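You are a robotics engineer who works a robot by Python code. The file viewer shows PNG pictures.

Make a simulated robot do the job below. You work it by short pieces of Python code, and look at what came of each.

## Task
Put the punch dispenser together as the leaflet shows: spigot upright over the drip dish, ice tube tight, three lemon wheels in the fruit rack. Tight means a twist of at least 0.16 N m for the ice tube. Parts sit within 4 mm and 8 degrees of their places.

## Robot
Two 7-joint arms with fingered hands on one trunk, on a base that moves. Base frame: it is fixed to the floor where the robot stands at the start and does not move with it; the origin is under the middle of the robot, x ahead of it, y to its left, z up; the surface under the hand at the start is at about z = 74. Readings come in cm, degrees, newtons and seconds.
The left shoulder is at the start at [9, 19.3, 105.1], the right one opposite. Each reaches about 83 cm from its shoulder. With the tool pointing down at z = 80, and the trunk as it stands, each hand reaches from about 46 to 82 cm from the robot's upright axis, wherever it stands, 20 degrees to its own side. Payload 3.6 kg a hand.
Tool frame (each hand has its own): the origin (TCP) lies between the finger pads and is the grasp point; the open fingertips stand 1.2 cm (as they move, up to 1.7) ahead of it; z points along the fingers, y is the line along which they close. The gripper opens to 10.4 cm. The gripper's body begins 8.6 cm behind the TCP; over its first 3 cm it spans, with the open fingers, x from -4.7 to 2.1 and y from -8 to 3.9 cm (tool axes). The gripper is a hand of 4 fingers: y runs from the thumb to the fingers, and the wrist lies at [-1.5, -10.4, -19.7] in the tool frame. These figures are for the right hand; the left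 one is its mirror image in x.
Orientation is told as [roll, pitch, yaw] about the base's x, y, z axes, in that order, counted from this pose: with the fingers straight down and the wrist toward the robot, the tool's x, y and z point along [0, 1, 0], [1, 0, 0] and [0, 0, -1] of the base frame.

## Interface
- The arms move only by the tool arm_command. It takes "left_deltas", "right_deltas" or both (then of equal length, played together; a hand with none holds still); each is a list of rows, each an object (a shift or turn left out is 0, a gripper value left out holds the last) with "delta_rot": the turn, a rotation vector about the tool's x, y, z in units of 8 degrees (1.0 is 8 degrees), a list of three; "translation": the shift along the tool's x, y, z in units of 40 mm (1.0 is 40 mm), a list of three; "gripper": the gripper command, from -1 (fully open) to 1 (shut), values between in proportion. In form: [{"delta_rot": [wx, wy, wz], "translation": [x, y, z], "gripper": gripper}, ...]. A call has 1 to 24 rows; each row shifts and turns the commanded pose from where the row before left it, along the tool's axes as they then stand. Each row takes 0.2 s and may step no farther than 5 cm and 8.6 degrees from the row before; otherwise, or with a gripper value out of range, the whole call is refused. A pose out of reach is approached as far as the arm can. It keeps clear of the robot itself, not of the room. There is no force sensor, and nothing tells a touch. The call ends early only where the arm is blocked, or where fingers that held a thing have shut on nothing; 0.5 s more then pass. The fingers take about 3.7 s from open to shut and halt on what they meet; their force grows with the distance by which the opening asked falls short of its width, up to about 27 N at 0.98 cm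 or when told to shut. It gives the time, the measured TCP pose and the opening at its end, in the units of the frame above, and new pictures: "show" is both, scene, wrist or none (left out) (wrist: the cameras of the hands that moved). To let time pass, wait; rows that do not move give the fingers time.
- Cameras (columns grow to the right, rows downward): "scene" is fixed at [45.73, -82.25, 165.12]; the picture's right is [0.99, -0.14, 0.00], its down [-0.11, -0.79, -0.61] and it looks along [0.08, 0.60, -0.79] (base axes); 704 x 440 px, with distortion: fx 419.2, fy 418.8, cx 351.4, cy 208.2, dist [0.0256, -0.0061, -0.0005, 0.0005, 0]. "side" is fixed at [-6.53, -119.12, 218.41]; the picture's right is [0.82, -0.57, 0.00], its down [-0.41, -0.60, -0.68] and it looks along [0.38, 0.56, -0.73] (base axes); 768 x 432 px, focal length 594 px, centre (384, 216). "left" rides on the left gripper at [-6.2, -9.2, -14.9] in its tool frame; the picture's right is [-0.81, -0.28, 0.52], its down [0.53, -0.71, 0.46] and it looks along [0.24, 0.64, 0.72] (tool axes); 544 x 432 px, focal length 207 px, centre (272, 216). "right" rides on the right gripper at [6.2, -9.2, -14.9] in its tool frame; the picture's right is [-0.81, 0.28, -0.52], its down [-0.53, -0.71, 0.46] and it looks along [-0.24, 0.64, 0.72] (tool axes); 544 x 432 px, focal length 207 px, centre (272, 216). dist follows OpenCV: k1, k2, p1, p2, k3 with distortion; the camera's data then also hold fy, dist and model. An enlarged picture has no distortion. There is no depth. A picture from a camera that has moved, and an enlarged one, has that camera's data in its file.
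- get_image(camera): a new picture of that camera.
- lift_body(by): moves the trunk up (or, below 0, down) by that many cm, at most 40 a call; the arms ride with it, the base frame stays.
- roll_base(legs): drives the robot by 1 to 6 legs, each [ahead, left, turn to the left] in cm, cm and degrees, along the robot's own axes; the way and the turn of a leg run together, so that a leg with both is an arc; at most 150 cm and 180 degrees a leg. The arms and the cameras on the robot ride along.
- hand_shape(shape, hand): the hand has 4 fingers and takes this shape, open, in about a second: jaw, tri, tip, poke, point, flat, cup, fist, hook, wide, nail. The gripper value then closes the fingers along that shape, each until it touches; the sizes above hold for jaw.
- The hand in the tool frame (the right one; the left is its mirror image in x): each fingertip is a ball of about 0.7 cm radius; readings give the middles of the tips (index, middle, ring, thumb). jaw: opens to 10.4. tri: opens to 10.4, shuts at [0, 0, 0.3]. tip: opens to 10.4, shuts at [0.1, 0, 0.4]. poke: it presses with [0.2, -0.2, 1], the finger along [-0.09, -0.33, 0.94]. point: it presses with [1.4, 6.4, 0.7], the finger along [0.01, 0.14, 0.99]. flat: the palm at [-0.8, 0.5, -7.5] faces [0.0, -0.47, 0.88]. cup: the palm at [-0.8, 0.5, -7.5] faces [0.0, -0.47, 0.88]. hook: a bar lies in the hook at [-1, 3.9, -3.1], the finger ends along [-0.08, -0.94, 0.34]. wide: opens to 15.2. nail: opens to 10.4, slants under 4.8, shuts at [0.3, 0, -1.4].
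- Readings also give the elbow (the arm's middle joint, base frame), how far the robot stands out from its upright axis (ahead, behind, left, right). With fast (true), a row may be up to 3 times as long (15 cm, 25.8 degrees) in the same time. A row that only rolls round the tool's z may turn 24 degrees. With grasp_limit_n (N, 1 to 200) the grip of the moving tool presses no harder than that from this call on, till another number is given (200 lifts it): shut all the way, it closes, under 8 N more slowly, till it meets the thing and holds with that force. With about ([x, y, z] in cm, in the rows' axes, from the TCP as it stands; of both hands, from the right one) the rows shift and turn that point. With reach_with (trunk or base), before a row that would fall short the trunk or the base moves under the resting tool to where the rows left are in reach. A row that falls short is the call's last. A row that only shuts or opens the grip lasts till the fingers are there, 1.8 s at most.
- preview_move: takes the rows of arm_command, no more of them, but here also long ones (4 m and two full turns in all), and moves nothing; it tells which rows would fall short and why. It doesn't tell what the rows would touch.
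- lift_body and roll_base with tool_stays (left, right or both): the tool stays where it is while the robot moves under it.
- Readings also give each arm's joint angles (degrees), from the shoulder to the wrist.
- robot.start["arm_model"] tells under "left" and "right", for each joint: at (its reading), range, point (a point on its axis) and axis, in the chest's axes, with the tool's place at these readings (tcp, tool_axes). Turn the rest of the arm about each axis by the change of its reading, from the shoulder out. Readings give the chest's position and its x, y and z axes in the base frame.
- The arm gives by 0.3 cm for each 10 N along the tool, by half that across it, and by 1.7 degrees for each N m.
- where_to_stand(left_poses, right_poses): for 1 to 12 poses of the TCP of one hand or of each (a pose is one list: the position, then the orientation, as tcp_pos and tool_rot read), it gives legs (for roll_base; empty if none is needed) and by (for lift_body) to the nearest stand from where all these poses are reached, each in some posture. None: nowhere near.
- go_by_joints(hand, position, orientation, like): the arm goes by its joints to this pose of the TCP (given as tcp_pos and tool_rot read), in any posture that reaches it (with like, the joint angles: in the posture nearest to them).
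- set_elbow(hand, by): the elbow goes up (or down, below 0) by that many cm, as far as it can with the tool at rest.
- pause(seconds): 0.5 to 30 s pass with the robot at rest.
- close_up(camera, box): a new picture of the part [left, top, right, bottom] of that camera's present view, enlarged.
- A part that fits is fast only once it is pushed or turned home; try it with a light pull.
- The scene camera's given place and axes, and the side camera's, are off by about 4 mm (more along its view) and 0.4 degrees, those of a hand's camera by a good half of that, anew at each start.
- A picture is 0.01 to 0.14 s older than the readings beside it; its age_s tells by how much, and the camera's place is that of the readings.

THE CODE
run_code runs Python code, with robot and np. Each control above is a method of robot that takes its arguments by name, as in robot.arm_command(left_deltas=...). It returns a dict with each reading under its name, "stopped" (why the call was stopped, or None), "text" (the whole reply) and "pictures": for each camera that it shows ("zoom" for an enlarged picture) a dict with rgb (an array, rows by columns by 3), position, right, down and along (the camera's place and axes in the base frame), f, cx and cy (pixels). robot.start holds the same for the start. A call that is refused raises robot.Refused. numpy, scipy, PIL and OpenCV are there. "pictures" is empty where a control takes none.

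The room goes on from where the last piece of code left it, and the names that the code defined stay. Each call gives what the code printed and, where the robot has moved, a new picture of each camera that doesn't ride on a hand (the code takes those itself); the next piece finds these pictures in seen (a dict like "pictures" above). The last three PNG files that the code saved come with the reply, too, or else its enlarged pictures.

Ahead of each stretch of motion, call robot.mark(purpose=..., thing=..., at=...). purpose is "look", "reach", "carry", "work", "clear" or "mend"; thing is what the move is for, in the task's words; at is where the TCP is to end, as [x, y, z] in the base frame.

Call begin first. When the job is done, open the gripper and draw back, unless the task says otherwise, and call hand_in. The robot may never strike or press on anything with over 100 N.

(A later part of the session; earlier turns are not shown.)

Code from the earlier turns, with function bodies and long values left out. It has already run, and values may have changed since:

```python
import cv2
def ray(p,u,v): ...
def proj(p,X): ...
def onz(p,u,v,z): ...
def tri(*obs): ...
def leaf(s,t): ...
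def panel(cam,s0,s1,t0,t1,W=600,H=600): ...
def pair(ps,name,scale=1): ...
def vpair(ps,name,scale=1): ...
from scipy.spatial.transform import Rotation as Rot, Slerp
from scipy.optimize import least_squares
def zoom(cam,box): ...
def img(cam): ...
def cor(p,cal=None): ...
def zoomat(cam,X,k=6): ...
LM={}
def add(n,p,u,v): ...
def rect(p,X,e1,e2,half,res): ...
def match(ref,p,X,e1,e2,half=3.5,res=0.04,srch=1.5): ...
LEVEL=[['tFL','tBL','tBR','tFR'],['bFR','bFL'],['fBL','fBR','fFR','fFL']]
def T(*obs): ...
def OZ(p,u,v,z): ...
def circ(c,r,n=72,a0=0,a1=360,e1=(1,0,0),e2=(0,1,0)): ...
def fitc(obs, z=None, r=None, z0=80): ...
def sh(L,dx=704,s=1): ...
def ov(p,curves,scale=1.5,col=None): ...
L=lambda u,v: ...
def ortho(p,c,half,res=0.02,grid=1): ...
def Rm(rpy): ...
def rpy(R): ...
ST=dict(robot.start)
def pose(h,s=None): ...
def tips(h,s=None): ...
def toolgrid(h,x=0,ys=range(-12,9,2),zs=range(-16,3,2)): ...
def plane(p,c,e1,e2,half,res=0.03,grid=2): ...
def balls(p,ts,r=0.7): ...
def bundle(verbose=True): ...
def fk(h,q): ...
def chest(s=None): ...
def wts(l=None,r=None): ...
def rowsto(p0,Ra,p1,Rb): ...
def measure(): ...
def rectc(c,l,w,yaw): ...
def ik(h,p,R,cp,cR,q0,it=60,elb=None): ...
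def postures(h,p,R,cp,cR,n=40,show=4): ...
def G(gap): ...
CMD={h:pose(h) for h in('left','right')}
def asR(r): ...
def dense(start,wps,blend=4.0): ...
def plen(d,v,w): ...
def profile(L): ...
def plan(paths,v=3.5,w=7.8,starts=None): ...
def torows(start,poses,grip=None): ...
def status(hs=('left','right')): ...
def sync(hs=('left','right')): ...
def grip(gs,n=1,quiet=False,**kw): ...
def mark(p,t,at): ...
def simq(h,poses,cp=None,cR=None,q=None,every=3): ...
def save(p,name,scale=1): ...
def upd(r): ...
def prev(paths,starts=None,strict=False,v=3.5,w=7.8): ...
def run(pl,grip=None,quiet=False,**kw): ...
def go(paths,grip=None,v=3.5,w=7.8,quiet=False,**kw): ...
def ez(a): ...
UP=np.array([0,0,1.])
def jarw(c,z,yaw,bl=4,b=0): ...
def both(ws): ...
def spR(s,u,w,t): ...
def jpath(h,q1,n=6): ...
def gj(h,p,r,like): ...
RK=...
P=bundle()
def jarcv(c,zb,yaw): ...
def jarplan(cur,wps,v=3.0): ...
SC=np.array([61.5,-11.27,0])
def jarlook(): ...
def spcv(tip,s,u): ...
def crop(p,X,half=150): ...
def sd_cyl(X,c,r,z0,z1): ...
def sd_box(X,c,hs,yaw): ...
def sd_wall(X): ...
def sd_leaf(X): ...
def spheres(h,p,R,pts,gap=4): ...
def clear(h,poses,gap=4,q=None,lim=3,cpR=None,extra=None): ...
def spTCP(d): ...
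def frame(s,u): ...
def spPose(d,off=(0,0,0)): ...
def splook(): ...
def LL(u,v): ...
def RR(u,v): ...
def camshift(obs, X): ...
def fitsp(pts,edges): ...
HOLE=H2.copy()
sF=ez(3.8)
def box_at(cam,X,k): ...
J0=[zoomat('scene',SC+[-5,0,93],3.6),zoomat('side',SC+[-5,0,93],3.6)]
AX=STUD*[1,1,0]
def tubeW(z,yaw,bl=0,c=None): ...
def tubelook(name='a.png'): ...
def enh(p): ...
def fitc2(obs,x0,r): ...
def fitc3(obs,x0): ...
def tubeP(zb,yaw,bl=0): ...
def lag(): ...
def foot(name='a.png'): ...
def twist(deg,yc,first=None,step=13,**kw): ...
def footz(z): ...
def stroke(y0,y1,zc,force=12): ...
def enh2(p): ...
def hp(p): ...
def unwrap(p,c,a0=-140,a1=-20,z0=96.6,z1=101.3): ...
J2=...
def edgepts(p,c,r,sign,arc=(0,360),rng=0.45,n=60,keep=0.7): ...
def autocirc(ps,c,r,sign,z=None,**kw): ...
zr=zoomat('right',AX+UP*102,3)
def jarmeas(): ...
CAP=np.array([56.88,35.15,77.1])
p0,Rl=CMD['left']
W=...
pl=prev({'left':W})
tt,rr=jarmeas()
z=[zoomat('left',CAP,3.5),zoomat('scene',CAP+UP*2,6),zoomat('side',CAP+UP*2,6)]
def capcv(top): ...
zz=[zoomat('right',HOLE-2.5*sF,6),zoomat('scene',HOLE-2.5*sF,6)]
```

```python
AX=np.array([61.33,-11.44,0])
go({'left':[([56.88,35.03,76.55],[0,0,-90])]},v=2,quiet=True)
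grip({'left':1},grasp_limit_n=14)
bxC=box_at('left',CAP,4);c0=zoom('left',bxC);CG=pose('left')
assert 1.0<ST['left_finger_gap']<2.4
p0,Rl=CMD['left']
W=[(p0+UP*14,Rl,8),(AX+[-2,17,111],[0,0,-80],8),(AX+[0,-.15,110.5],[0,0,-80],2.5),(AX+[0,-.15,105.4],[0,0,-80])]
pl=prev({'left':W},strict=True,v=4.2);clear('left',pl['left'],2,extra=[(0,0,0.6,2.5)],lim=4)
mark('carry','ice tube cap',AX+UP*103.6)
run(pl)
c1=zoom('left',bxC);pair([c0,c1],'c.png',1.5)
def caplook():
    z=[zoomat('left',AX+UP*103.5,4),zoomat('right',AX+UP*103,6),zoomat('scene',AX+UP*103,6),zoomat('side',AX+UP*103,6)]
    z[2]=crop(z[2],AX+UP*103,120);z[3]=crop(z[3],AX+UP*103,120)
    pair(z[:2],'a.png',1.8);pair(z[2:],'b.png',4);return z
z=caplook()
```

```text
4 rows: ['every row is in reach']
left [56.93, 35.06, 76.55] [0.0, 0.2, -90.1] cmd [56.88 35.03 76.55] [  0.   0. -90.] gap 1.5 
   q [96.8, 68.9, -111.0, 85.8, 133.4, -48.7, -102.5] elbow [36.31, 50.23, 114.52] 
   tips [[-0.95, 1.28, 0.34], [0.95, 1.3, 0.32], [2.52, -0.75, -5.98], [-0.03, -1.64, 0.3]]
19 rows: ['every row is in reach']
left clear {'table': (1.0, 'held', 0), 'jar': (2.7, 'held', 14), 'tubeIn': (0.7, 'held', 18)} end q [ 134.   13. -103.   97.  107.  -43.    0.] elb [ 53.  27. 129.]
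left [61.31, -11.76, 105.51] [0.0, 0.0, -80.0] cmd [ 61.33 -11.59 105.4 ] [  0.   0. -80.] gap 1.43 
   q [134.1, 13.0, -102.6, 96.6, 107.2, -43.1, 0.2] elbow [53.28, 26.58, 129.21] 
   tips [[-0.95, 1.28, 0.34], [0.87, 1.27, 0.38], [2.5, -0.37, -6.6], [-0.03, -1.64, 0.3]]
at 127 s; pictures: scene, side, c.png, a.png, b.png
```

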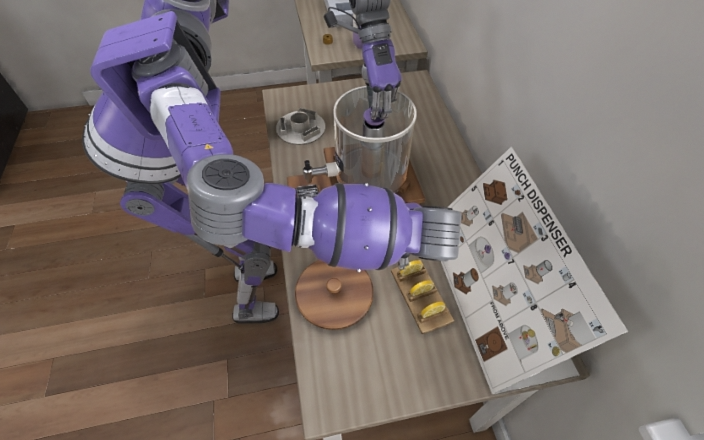

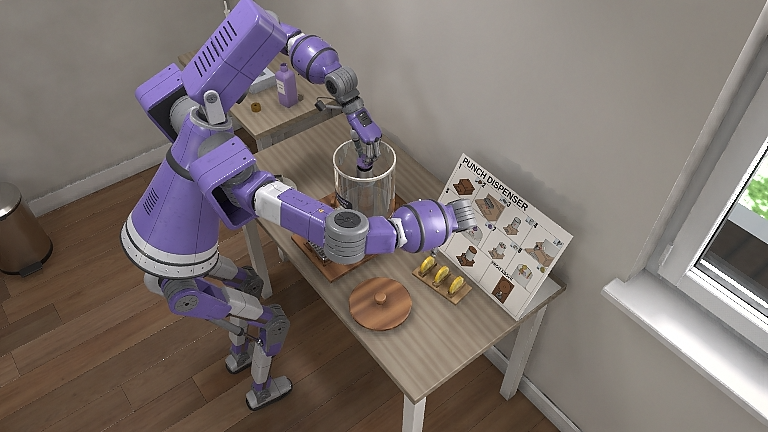

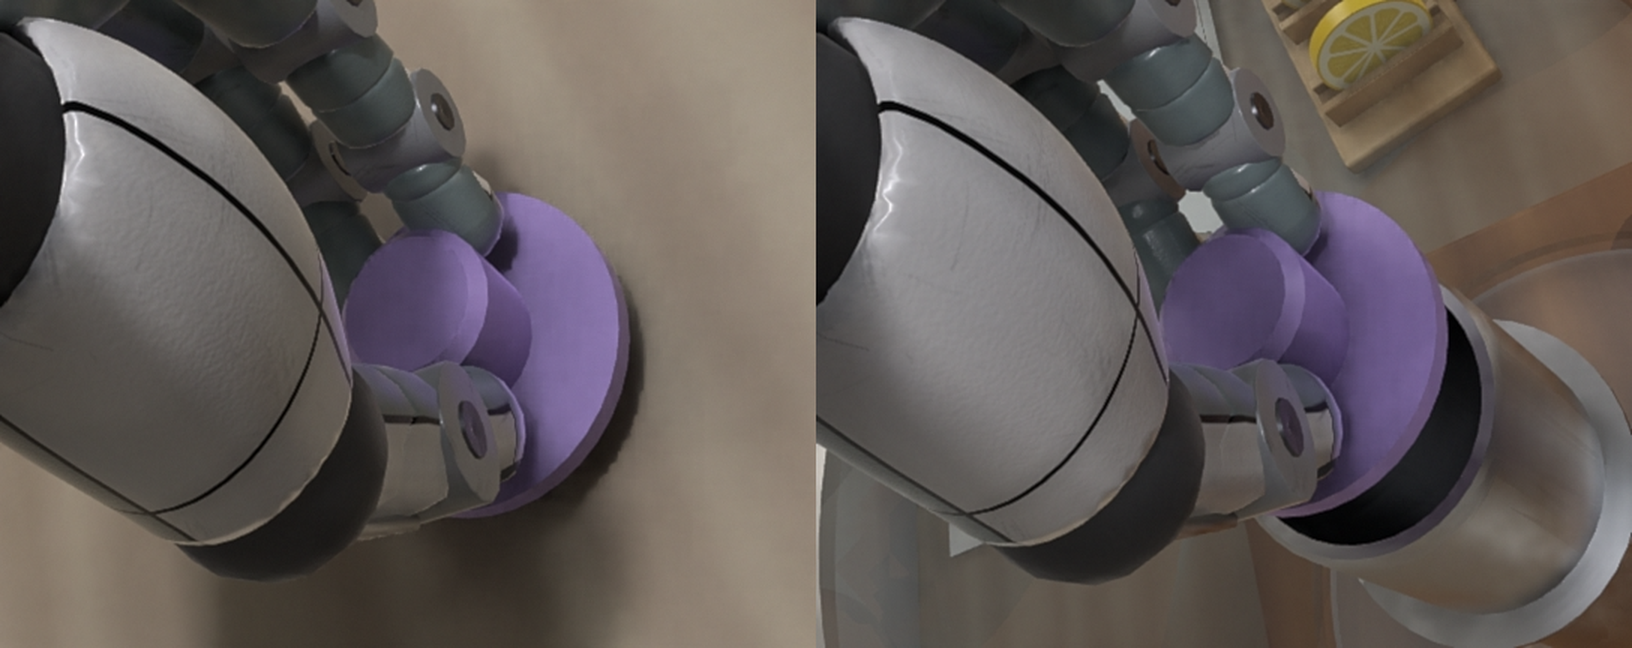

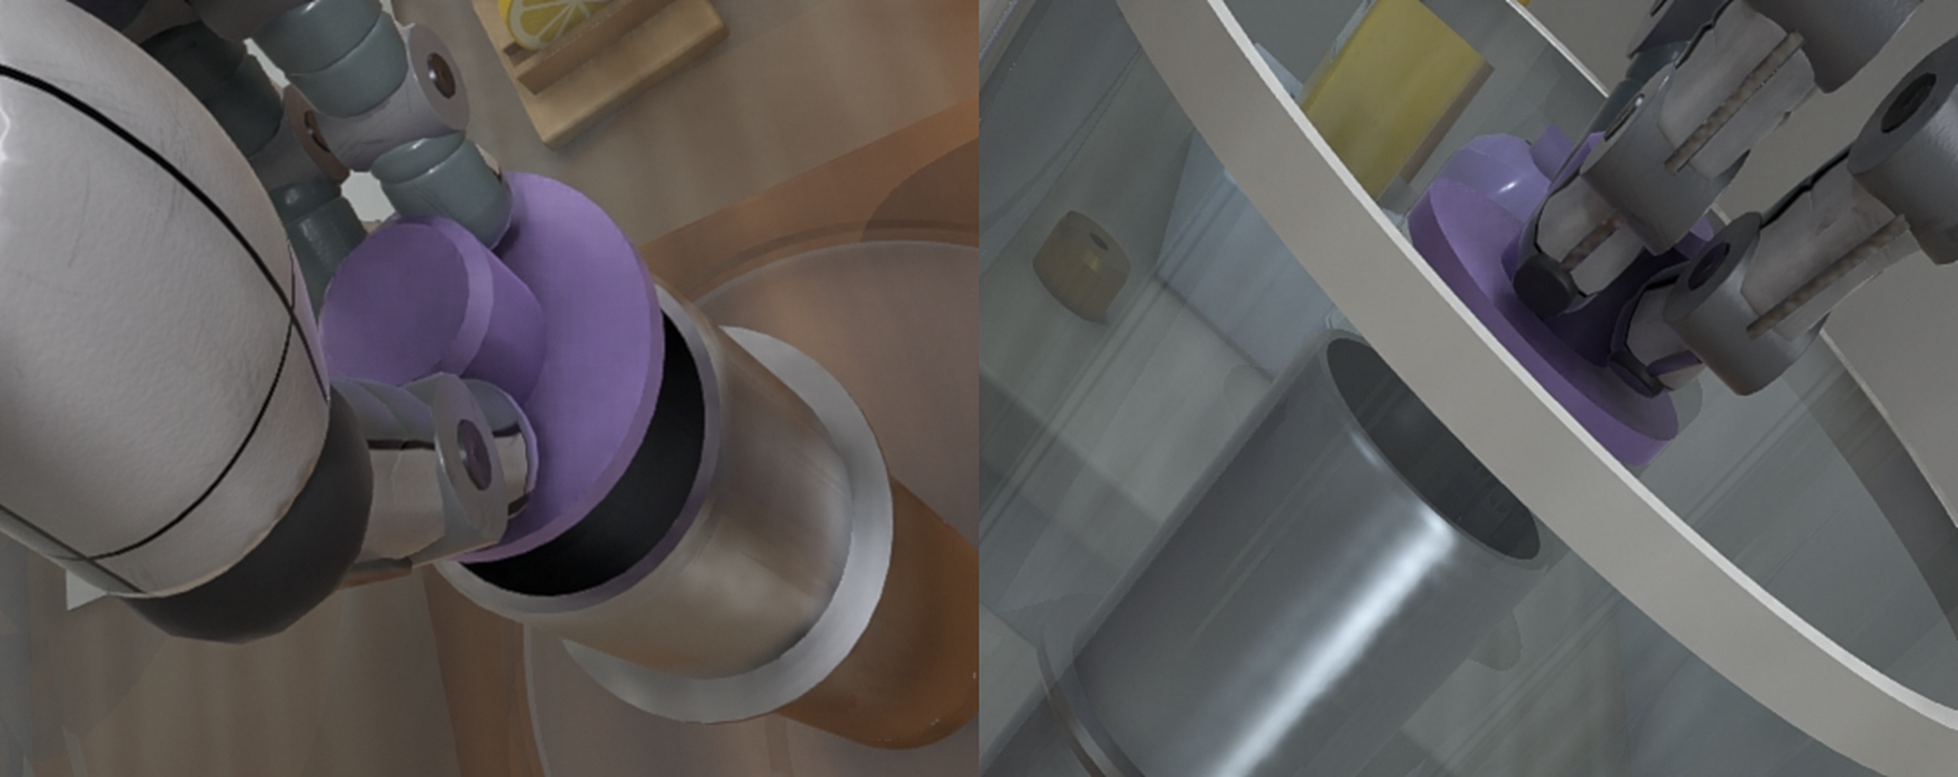

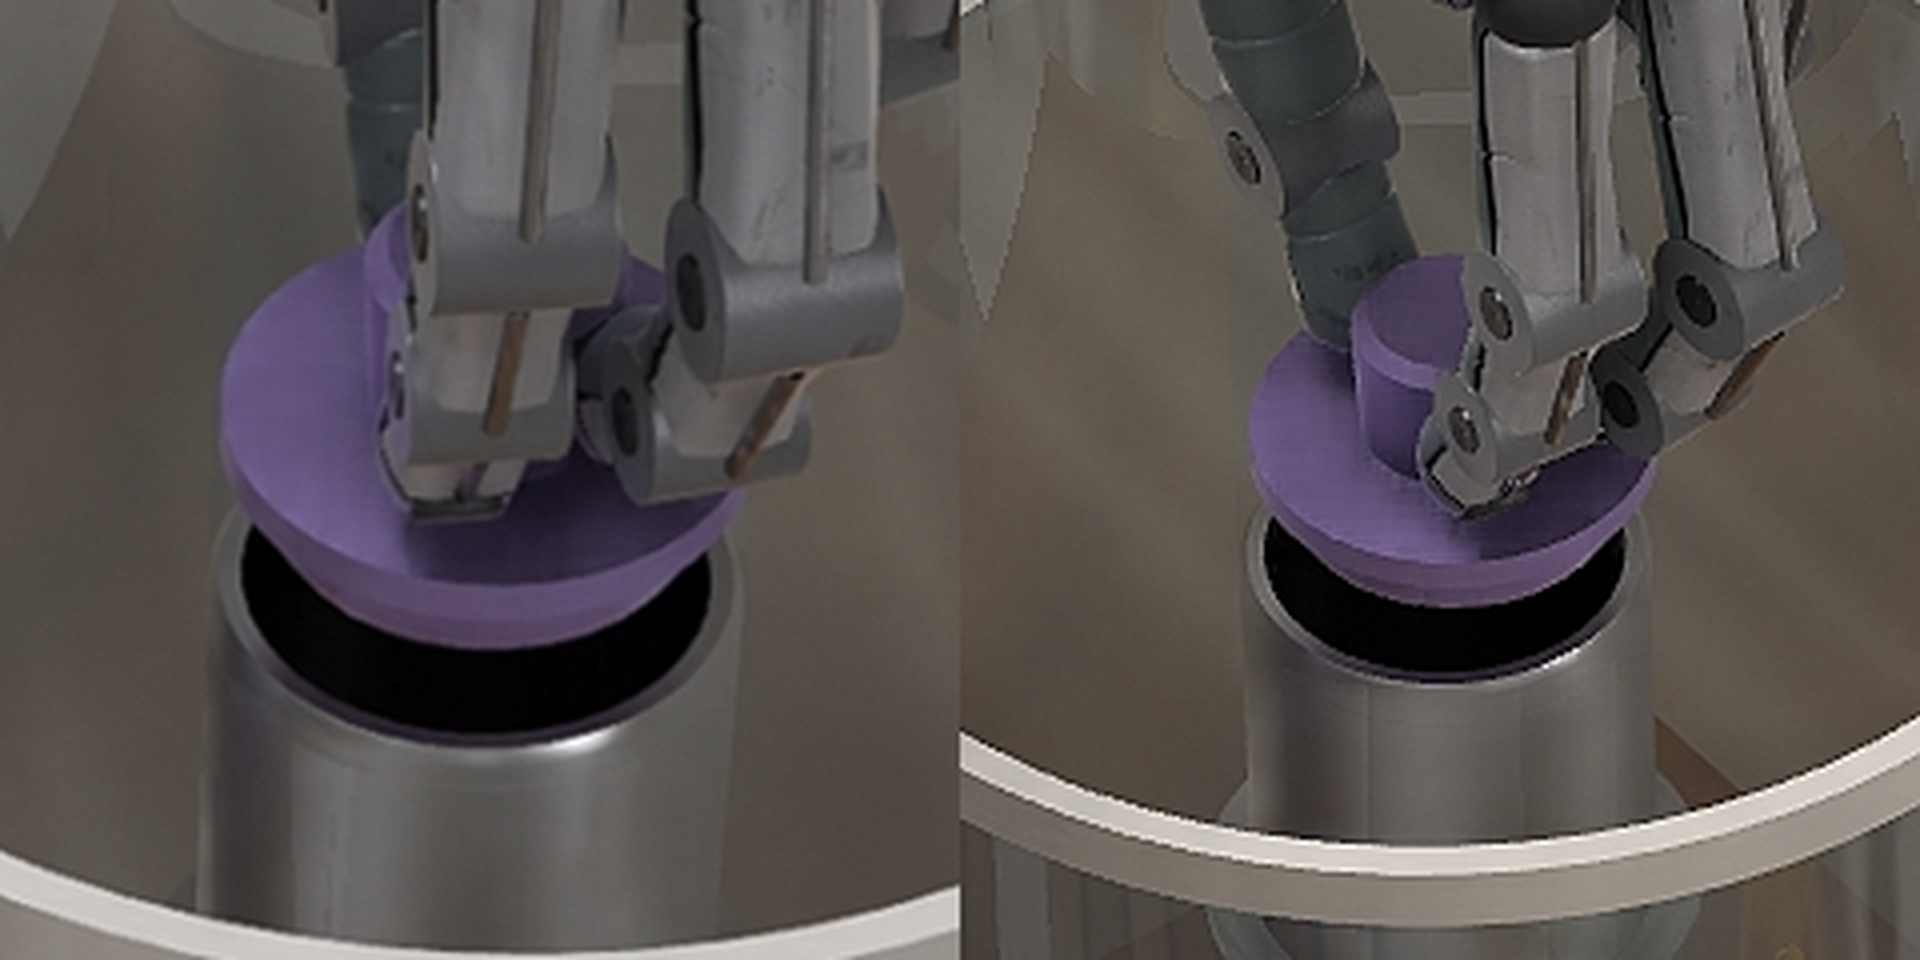

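```python
def cres(p,C,L):
    uv=proj(cor(p),C).astype(np.float32);s=np.linalg.norm(C.mean(0)-cor(p)['position'])/p['f']
    return [cv2.pointPolygonTest(uv,(float(u),float(v)),True)*s for u,v in L]
def anchor(p,refs):
    """shift the camera across its view so the reference circles [(c,r,pts)] fit"""
    d=np.array(refs[0][0])-cor(p)['position'];d/=np.linalg.norm(d);e1=np.cross(d,UP);e1/=np.linalg.norm(e1);e2=np.cross(d,e1)
    def mk(x):
        q=dict(p);q['position']=p['position']+(x[0]-10)*e1+(x[1]-10)*e2;return q
    s=least_squares(lambda x:np.concatenate([cres(mk(x),circ(c,r,720),L) for c,r,L in refs]),[10,10],diff_step=5e-4,loss='soft_l1',f_scale=0.05)
    print(p['cam'],'shift',mk(s.x)['position']-p['position'],np.sqrt(np.mean(s.fun**2)).round(3));return mk(s.x)
TT_=AX+UP*101.91
ref=[sh([(664,308),(697,370),(703,440),(660,538),(560,596),(480,578)],0,1.8),sh([(1328,345),(1340,400),(1400,475),(1470,532),(1530,558),(1539,535)],979,1.8),sh([(241,570),(290,680),(480,745),(640,698),(711,585)],0,4),sh([(1263,553),(1310,642),(1445,683),(1575,642),(1626,552)],960,4)]
za=[anchor(p,[(TT_,2.19,L)]) for p,L in zip(z,ref)]
obj=[sh([(512,171),(590,198),(650,290),(652,360),(600,472),(500,542)],0,1.8),sh([(1440,178),(1432,205),(1480,295),(1570,385),(1660,440),(1676,415)],979,1.8),sh([(221,390),(280,280),(290,522),(480,586),(660,542),(735,470)],0,4),sh([(1249,420),(1295,338),(1300,520),(1450,566),(1590,528),(1648,455)],960,4)]
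cc=fitc3(list(zip(za,obj)),[*(AX+UP*104),2.45]);print(cc[:3]-TT_)
```

```text
left shift [ 0.05 -0.09  0.06] 0.013
right shift [-0.22 -0.01 -0.19] 0.038
scene shift [0.03 0.07 0.08] 0.017
side shift [0.04 0.05 0.07] 0.012
circle [ 61.26 -11.73 104.23   2.44] 0.062
[-0.07 -0.29  2.32]
at 127 s; pictures: none, as the robot has not moved
```

```python
p0,Rl=CMD['left'];pc=p0+[0.06,0.25,0]
go({'left':[(pc-UP*0.6,Rl,0.1),(pc-UP*2.2,Rl)]},v=0.5)
z=caplook()
```

```text
7 rows: ['every row is in reach']
left [61.39, -11.31, 103.5] [0.1, -0.1, -79.9] cmd [ 61.39 -11.34 103.2 ] [  0.   0. -80.] gap 1.46 
   q [133.1, 13.2, -105.0, 97.5, 105.7, -40.3, 0.5] elbow [53.6, 26.57, 128.86] 
   tips [[-0.95, 1.28, 0.34], [0.91, 1.24, 0.25], [2.5, -0.37, -6.6], [-0.02, -1.71, 0.3]]
at 129 s; pictures: scene, side, a.png, b.png
```

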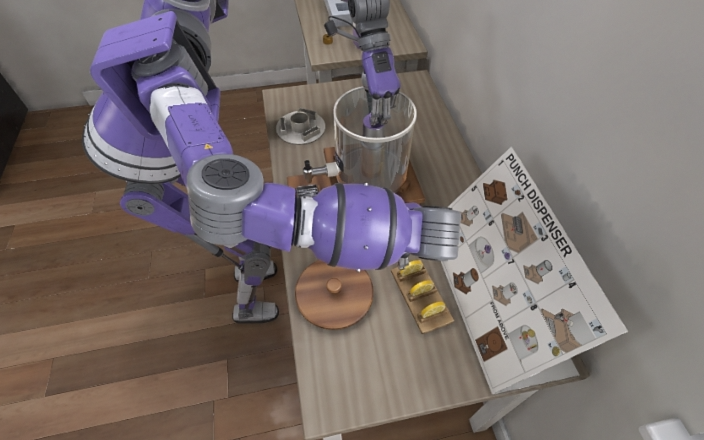

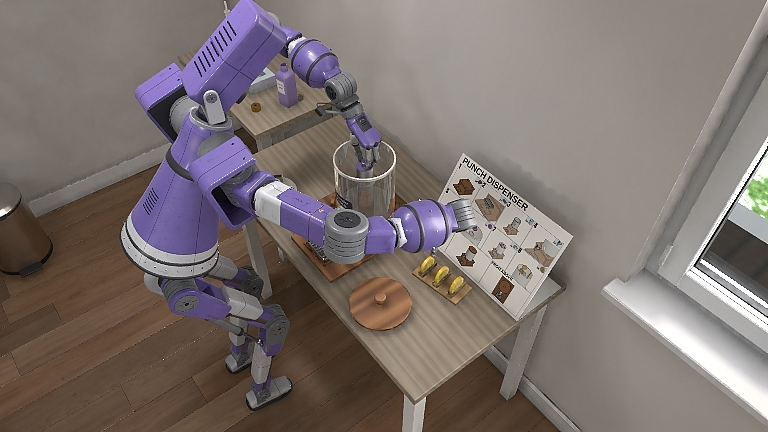

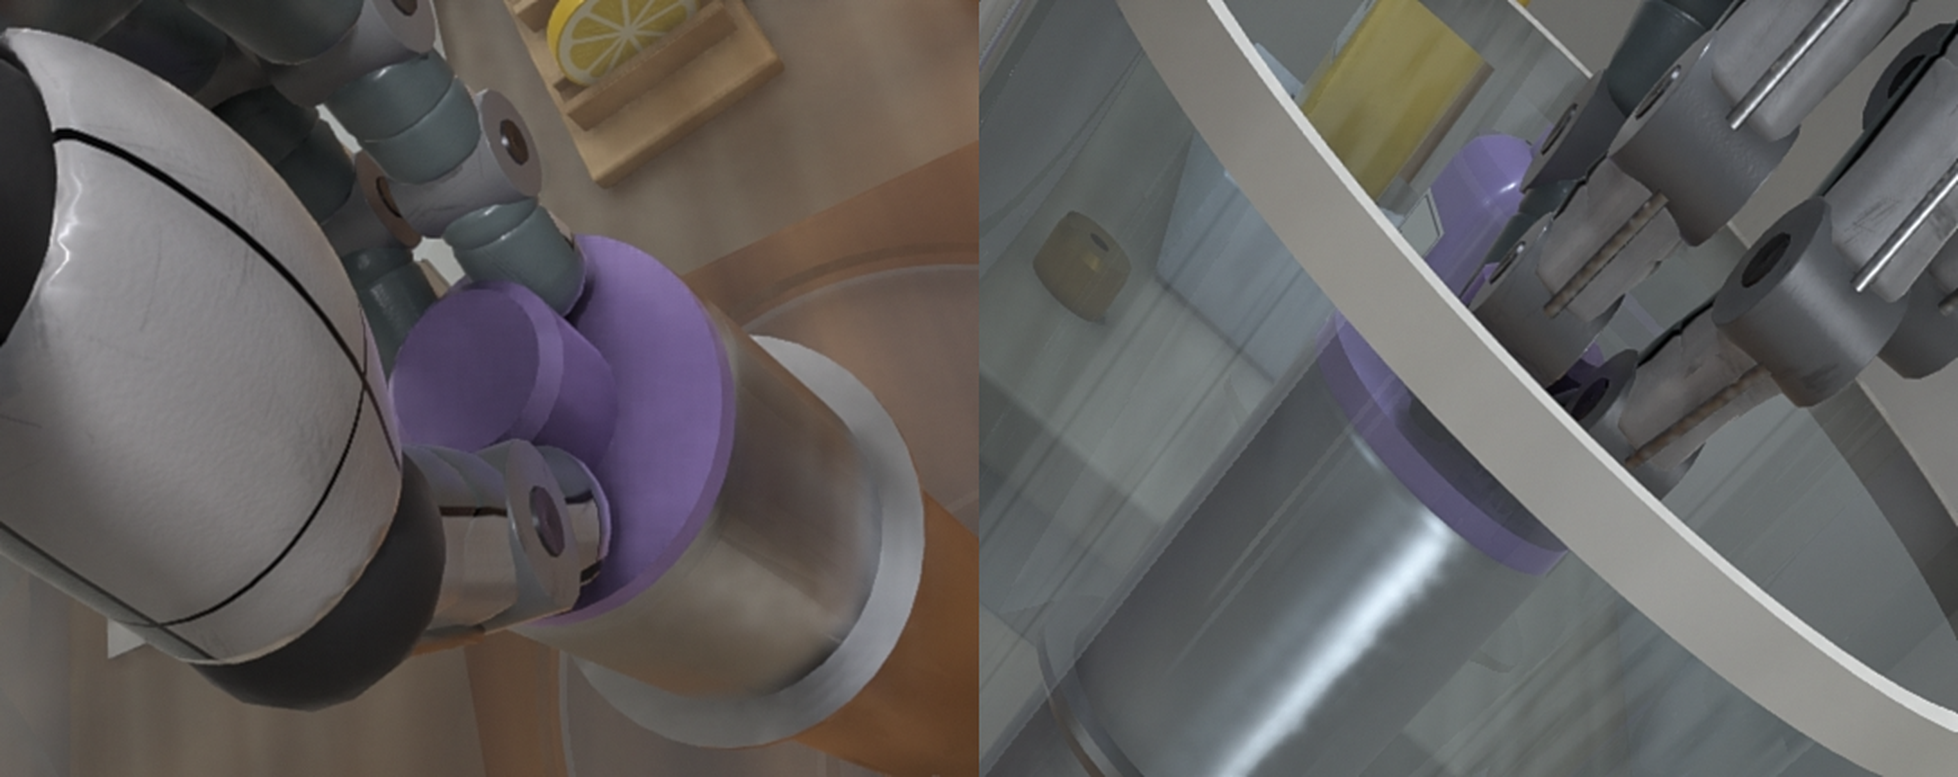

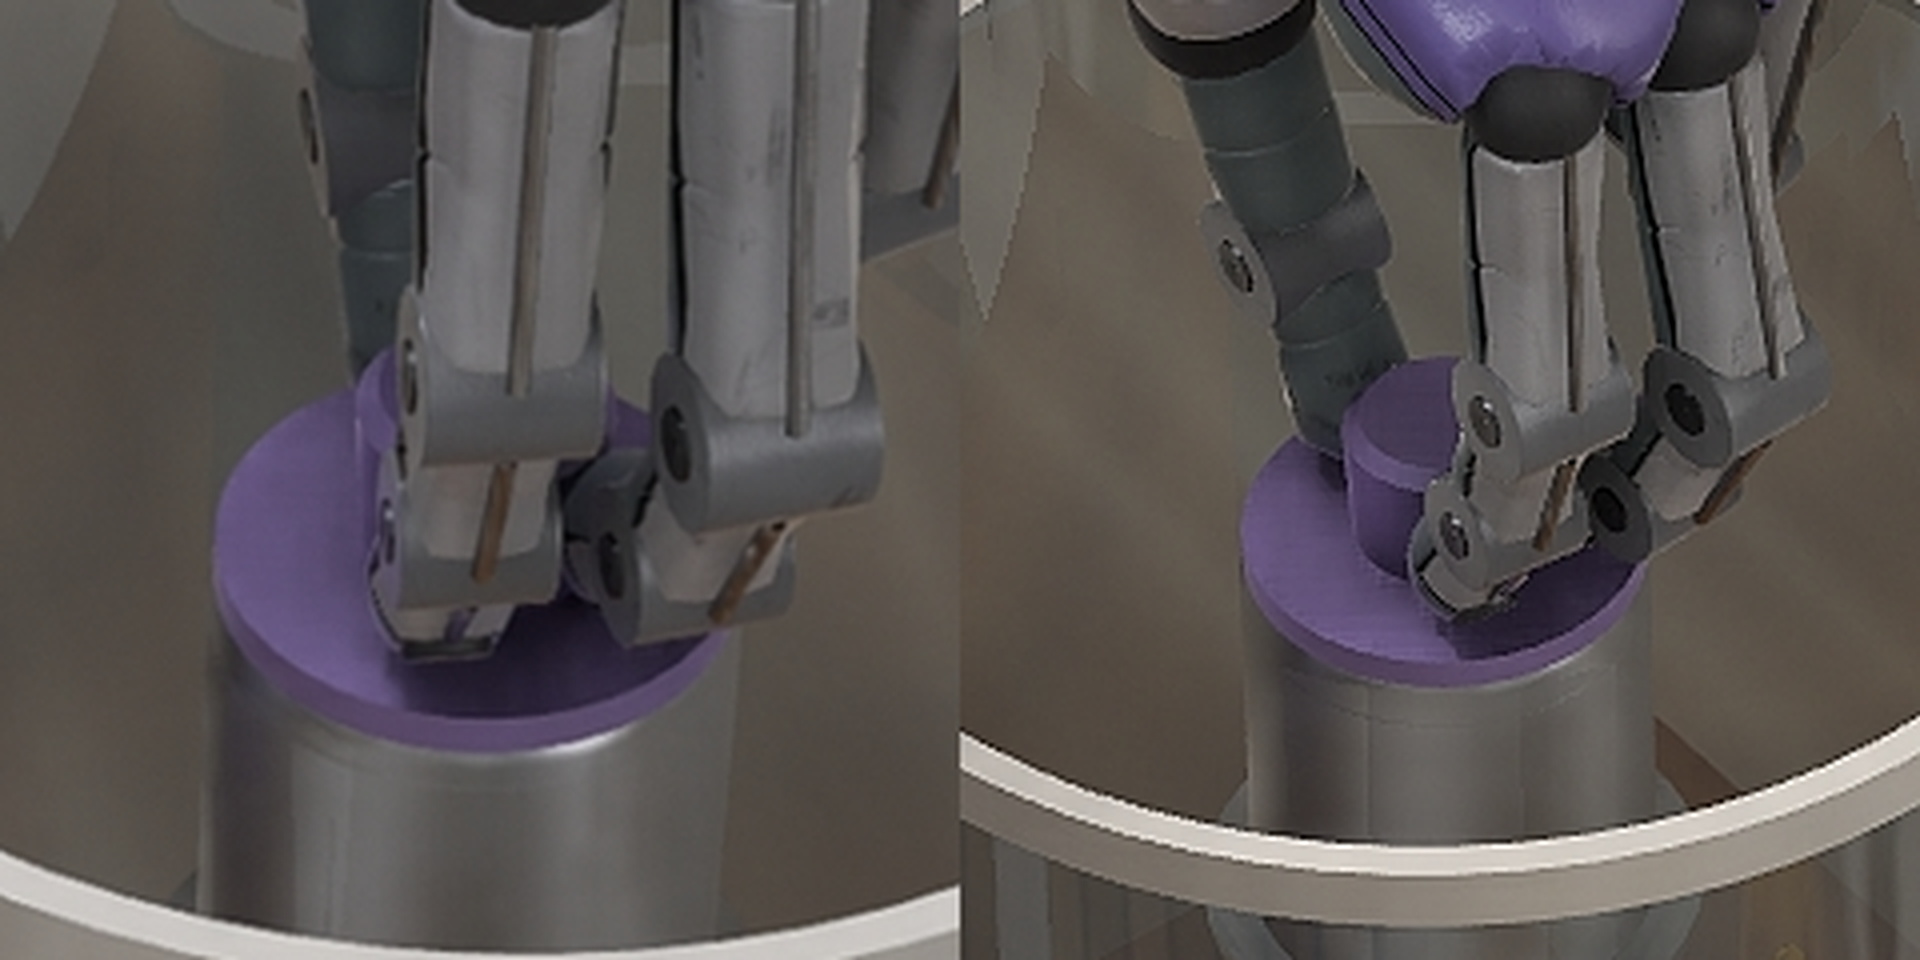

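```python
p0,Rl=CMD['left'];mark('work','ice tube cap',p0);zc0=z
run({'left':[(p0+UP*d,Rl) for d in(-0.15,-0.3,-0.3,-0.3,0,0.25,0.42,0.42)]})
z=caplook();pair([zc0[1],z[1]],'a.png',1.8);pair([zc0[2],z[2]],'b.png',4)
```

```text
left [61.44, -11.34, 103.48] [0.0, 0.0, -79.9] cmd [ 61.39 -11.34 103.62] [  0.   0. -80.] gap 1.39 
   q [133.1, 13.4, -104.7, 97.7, 105.6, -40.7, 0.6] elbow [53.28, 26.62, 128.63] 
   tips [[-0.95, 1.28, 0.34], [0.91, 1.31, 0.41], [2.5, -0.37, -6.6], [-0.02, -1.71, 0.3]]
at 130 s; pictures: scene, side, a.png, b.png
```

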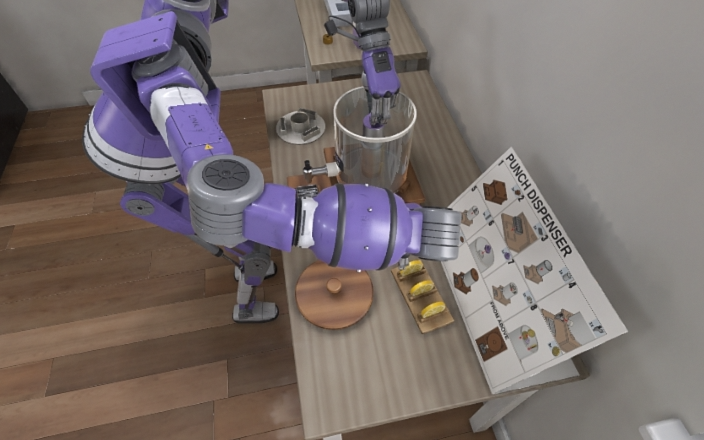

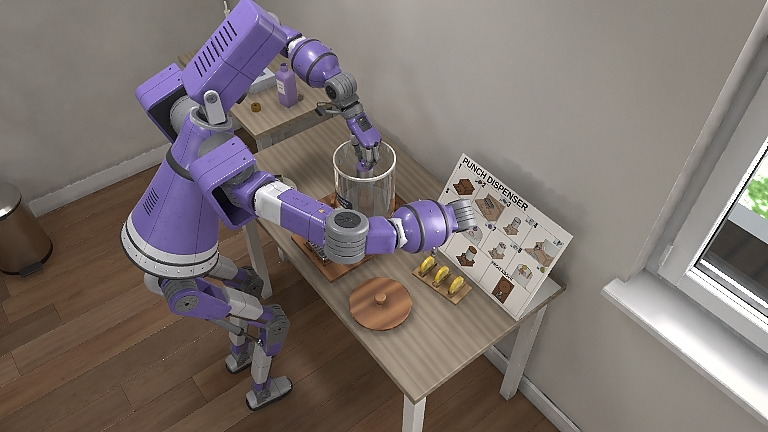

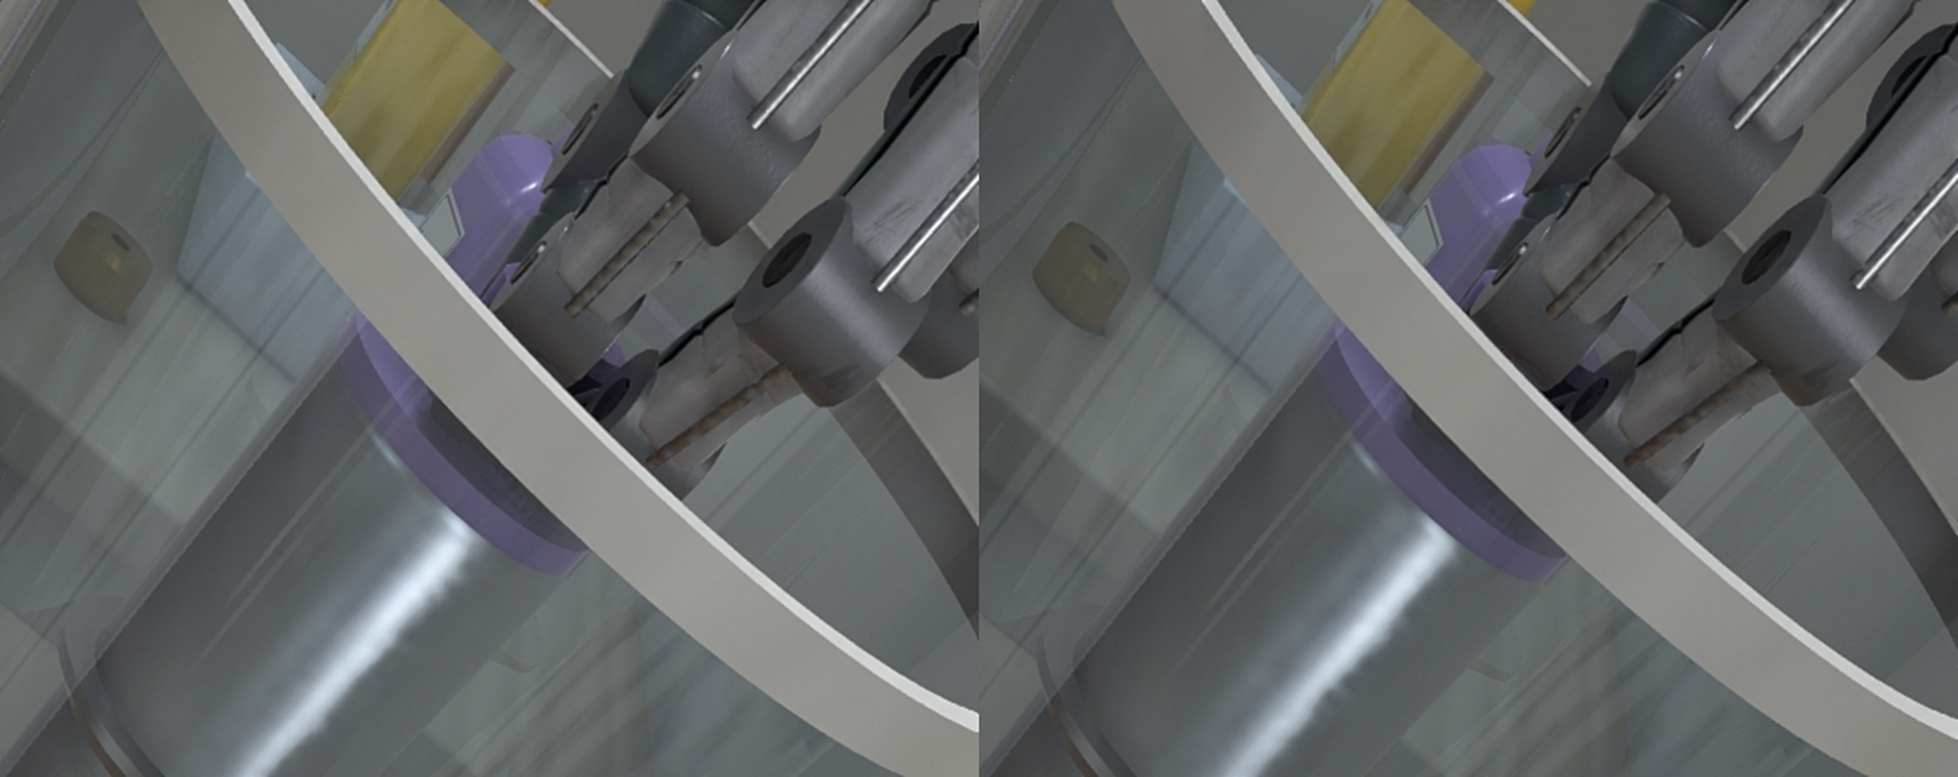

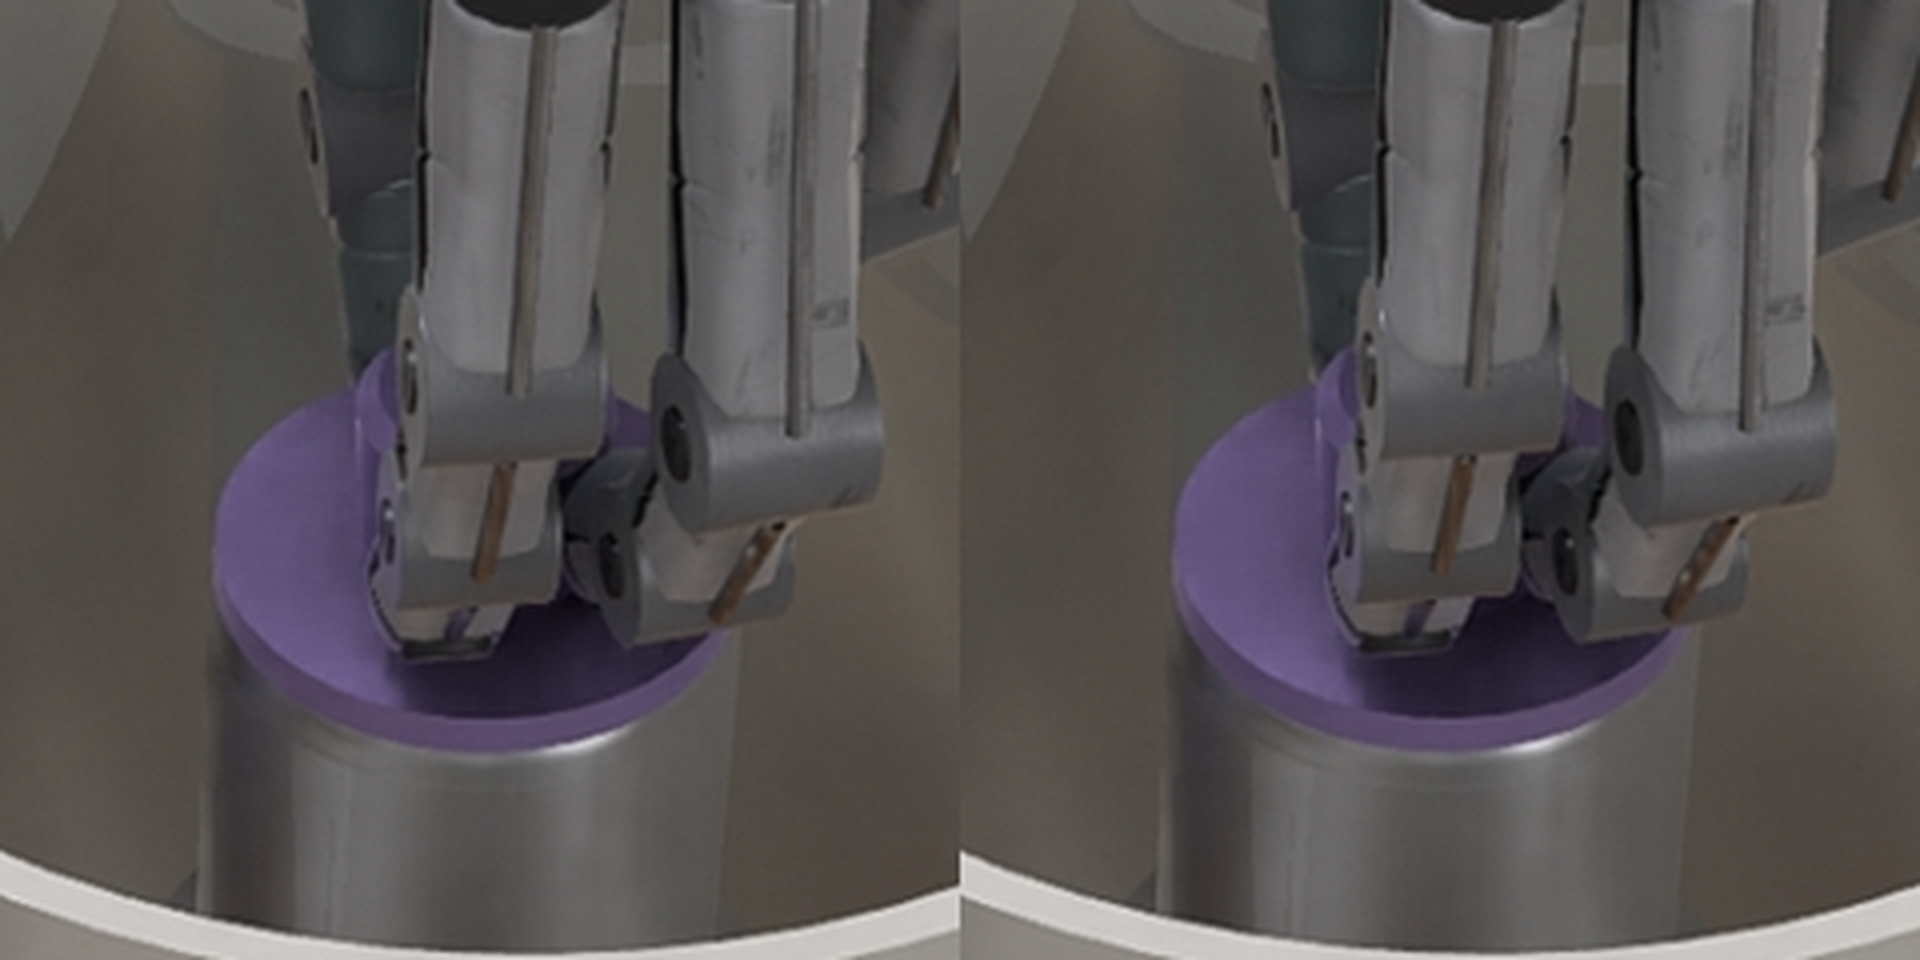

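```python
p_,R_=pose('left');q=zc0
A=lambda u,v:(q[2],u/4,v/4);B=lambda u,v:(q[3],(u-960)/4,v/4);C=lambda u,v:(q[1],(u-979)/1.8,v/1.8);D_=lambda u,v:(q[0],u/1.8,v/1.8)
for n,o in dict(iPIP=(A(410,370),B(1485,415),C(1667,92)),iDIP=(A(392,545),B(1454,535),C(1515,260),D_(513,135)),mPIP=(A(675,437),B(1685,407),C(1766,260)),mDIP=(A(613,563),B(1607,507),C(1594,397),D_(378,200)),tIP=(A(308,130),B(1236,265),D_(545,515))).items():
    print(n,R_.T@(T(*o)-p_))
RKp=np.array([P[n] for n in RK]);
slots={k:np.mean([P[n] for n in RK if n[0]==k],0) for k in 'BC'};slots['A']=(P['Aor']+P['Ail'])/2
RC=np.mean(list(slots.values()),0);print(RC,{k:(np.linalg.norm((v-RC)[:2]).round(2),np.degrees(np.arctan2(*(v-RC)[1::-1])).round(1)) for k,v in slots.items()})
RC=np.array([44.45,20.6,0])
for yaw in(-58,-88,-118):
    p0,Rl=CMD['left']
    W1=[(p0+UP*6,Rl,2),([53,10,107],[0,0,yaw],6),(RC+[1,0,88],[0,0,yaw],3),(RC+UP*81.5,[0,0,yaw],0)]
    W2=[(RC+UP*77.6,[0,0,yaw],0),(RC+UP*84,[0,0,yaw],4),([58,14,112.5],[0,0,yaw],6),(AX+UP*112.5,[0,0,yaw],2),(AX+UP*100,[0,0,yaw])]
    pl=prev({'left':W1+W2});clear('left',pl['left'],5.5)
```

```text
[ 60.02 -14.7  107.25] [0.12 0.12 0.22]
iPIP [-1.99  3.06 -3.77]
[ 60.03 -13.93 104.73] [0.16 0.11 0.28 0.1 ]
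iDIP [-1.84  2.3  -1.25]
[ 62.2  -15.6  106.93] [0.08 0.09 0.17]
mPIP [ 0.    4.33 -3.45]
[ 62.08 -14.11 104.34] [0.13 0.13 0.2  0.07]
mDIP [ 0.15  2.84 -0.86]
[ 60.05  -8.98 105.3 ] [0.05 0.04 0.02]
tIP [-0.95 -2.57 -1.82]
[44.52 20.79 76.36] {'B': (np.float64(5.52), np.float64(61.4)), 'C': (np.float64(5.52), np.float64(-58.5)), 'A': (np.float64(5.53), np.float64(-178.5))}
41 rows: ['left hand would fall short: row 7, 8, 9, 10, 11, 12, 13, 14, 15 (row 7: joint 4 at its end (1 is at the shoulder); short by 3.5 cm and 0.0 degrees; another posture of the arm reaches the last pose; with reach_with the robot looks for a place from which the rows are in reach)']
ik fail 9 [ 150.   62. -119.  144.   85.  -44.   27.]
ik fail 10 [ 139.   67. -114.  144.   82.  -47.   22.]
ik fail 11 [ 124.   73. -105.  144.   78.  -48.   16.]
ik fail 12 [106.  78. -95. 144.  74. -47.  10.]
ik fail 13 [ 90.  82. -87. 144.  69. -43.   5.]
ik fail 14 [ 78.  86. -83. 144.  63. -38.   4.]
ik fail 15 [ 71.  87. -84. 144.  51. -34.   9.]
ik fail 20 [ 70.  85. -84. 144.  48. -34.  11.]
ik fail 21 [ 71.  84. -76. 144.  60. -39.   6.]
ik fail 22 [ 72.  82. -68. 144.  68. -46.   5.]
ik fail 23 [ 75.  79. -61. 144.  75. -52.   6.]
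ik fail 24 [ 79.  76. -57. 144.  79. -58.   8.]
left clear {'jar': (1.9, 'finger', 39), 'tubeIn': (0.2, 'tip', 39), 'rack': (-0.2, 'tip', 18)} end q [102.  13. -76. 105.  60. -72.  32.] elb [ 54.  26. 113.]
41 rows: ['every row is in reach']
left clear {'jar': (1.8, 'finger', 40), 'tubeIn': (0.2, 'tip', 39), 'rack': (-0.2, 'tip', 18)} end q [ 130.   12. -108.   94.  113.  -38.  -15.] elb [ 54.  26. 127.]
41 rows: ['every row is in reach']
left clear {'jar': (1.7, 'finger', 39), 'tubeIn': (0.2, 'tip', 39), 'rack': (-0.2, 'tip', 18)} end q [119.   7. -96.  77. 126. -62. -57.] elb [ 55.  23. 122.]
at 130 s; pictures: scene, side
```

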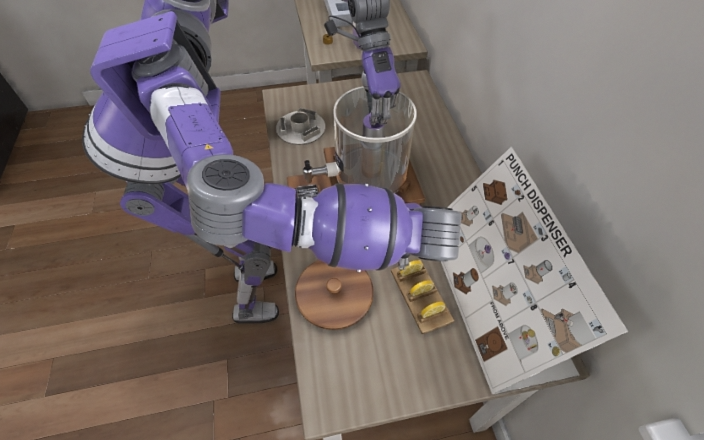

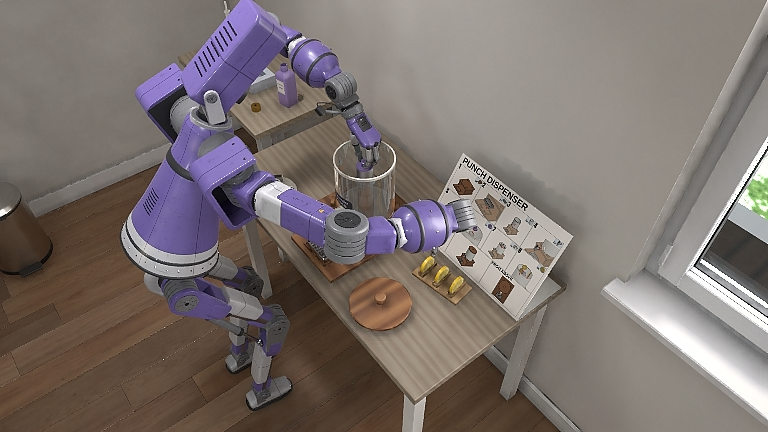

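```python
yaw=-118.5;RC=np.array([44.48,20.7,0])
p0,Rl=CMD['left'];mark('clear','ice tube cap',p0+UP*6)
run({'left':[(p0-UP*0.15,Rl)]*3},{'left':G(7.8)},quiet=True)
mark('reach','fruit rack',RC+UP*77.75)
go({'left':[(p0+UP*6,Rl,2),([53,10,107],[0,0,yaw],6),(RC+[1,0,88],[0,0,yaw],3),(RC+UP*81.5,[0,0,yaw],0)]})
def rackcv(c,a0):
    return [circ(c+UP*4.3,2.95),circ(c+UP*0.45,7.8)]+[rectc(c+UP*2.4+5.52*ez(a),1.55,6.25,a) for a in(a0,a0+120,a0+240)]
z=[zoomat('left',RC+UP*77,2),zoomat('scene',RC+UP*79,6),zoomat('right',RC+UP*79,6)]
pair([ov(p,rackcv(RC+UP*73.95,61.5)+balls(p,tips('left')),1.2) for p in z],'a.png')
```

```text
18 rows: ['every row is in reach']
left [44.6, 20.78, 81.51] [0.1, 0.2, -118.3] cmd [44.48 20.7  81.5 ] [   0.     0.  -118.5] gap 8.04 
   q [97.6, 69.2, -109.2, 123.8, 103.2, -50.2, -79.0] elbow [36.68, 50.61, 114.91] 
   tips [[-0.89, 4.51, 0.49], [0.85, 4.56, 0.42], [2.53, -0.77, -5.51], [0.05, -4.74, 0.38]]
at 136 s; pictures: scene, side, a.png
```

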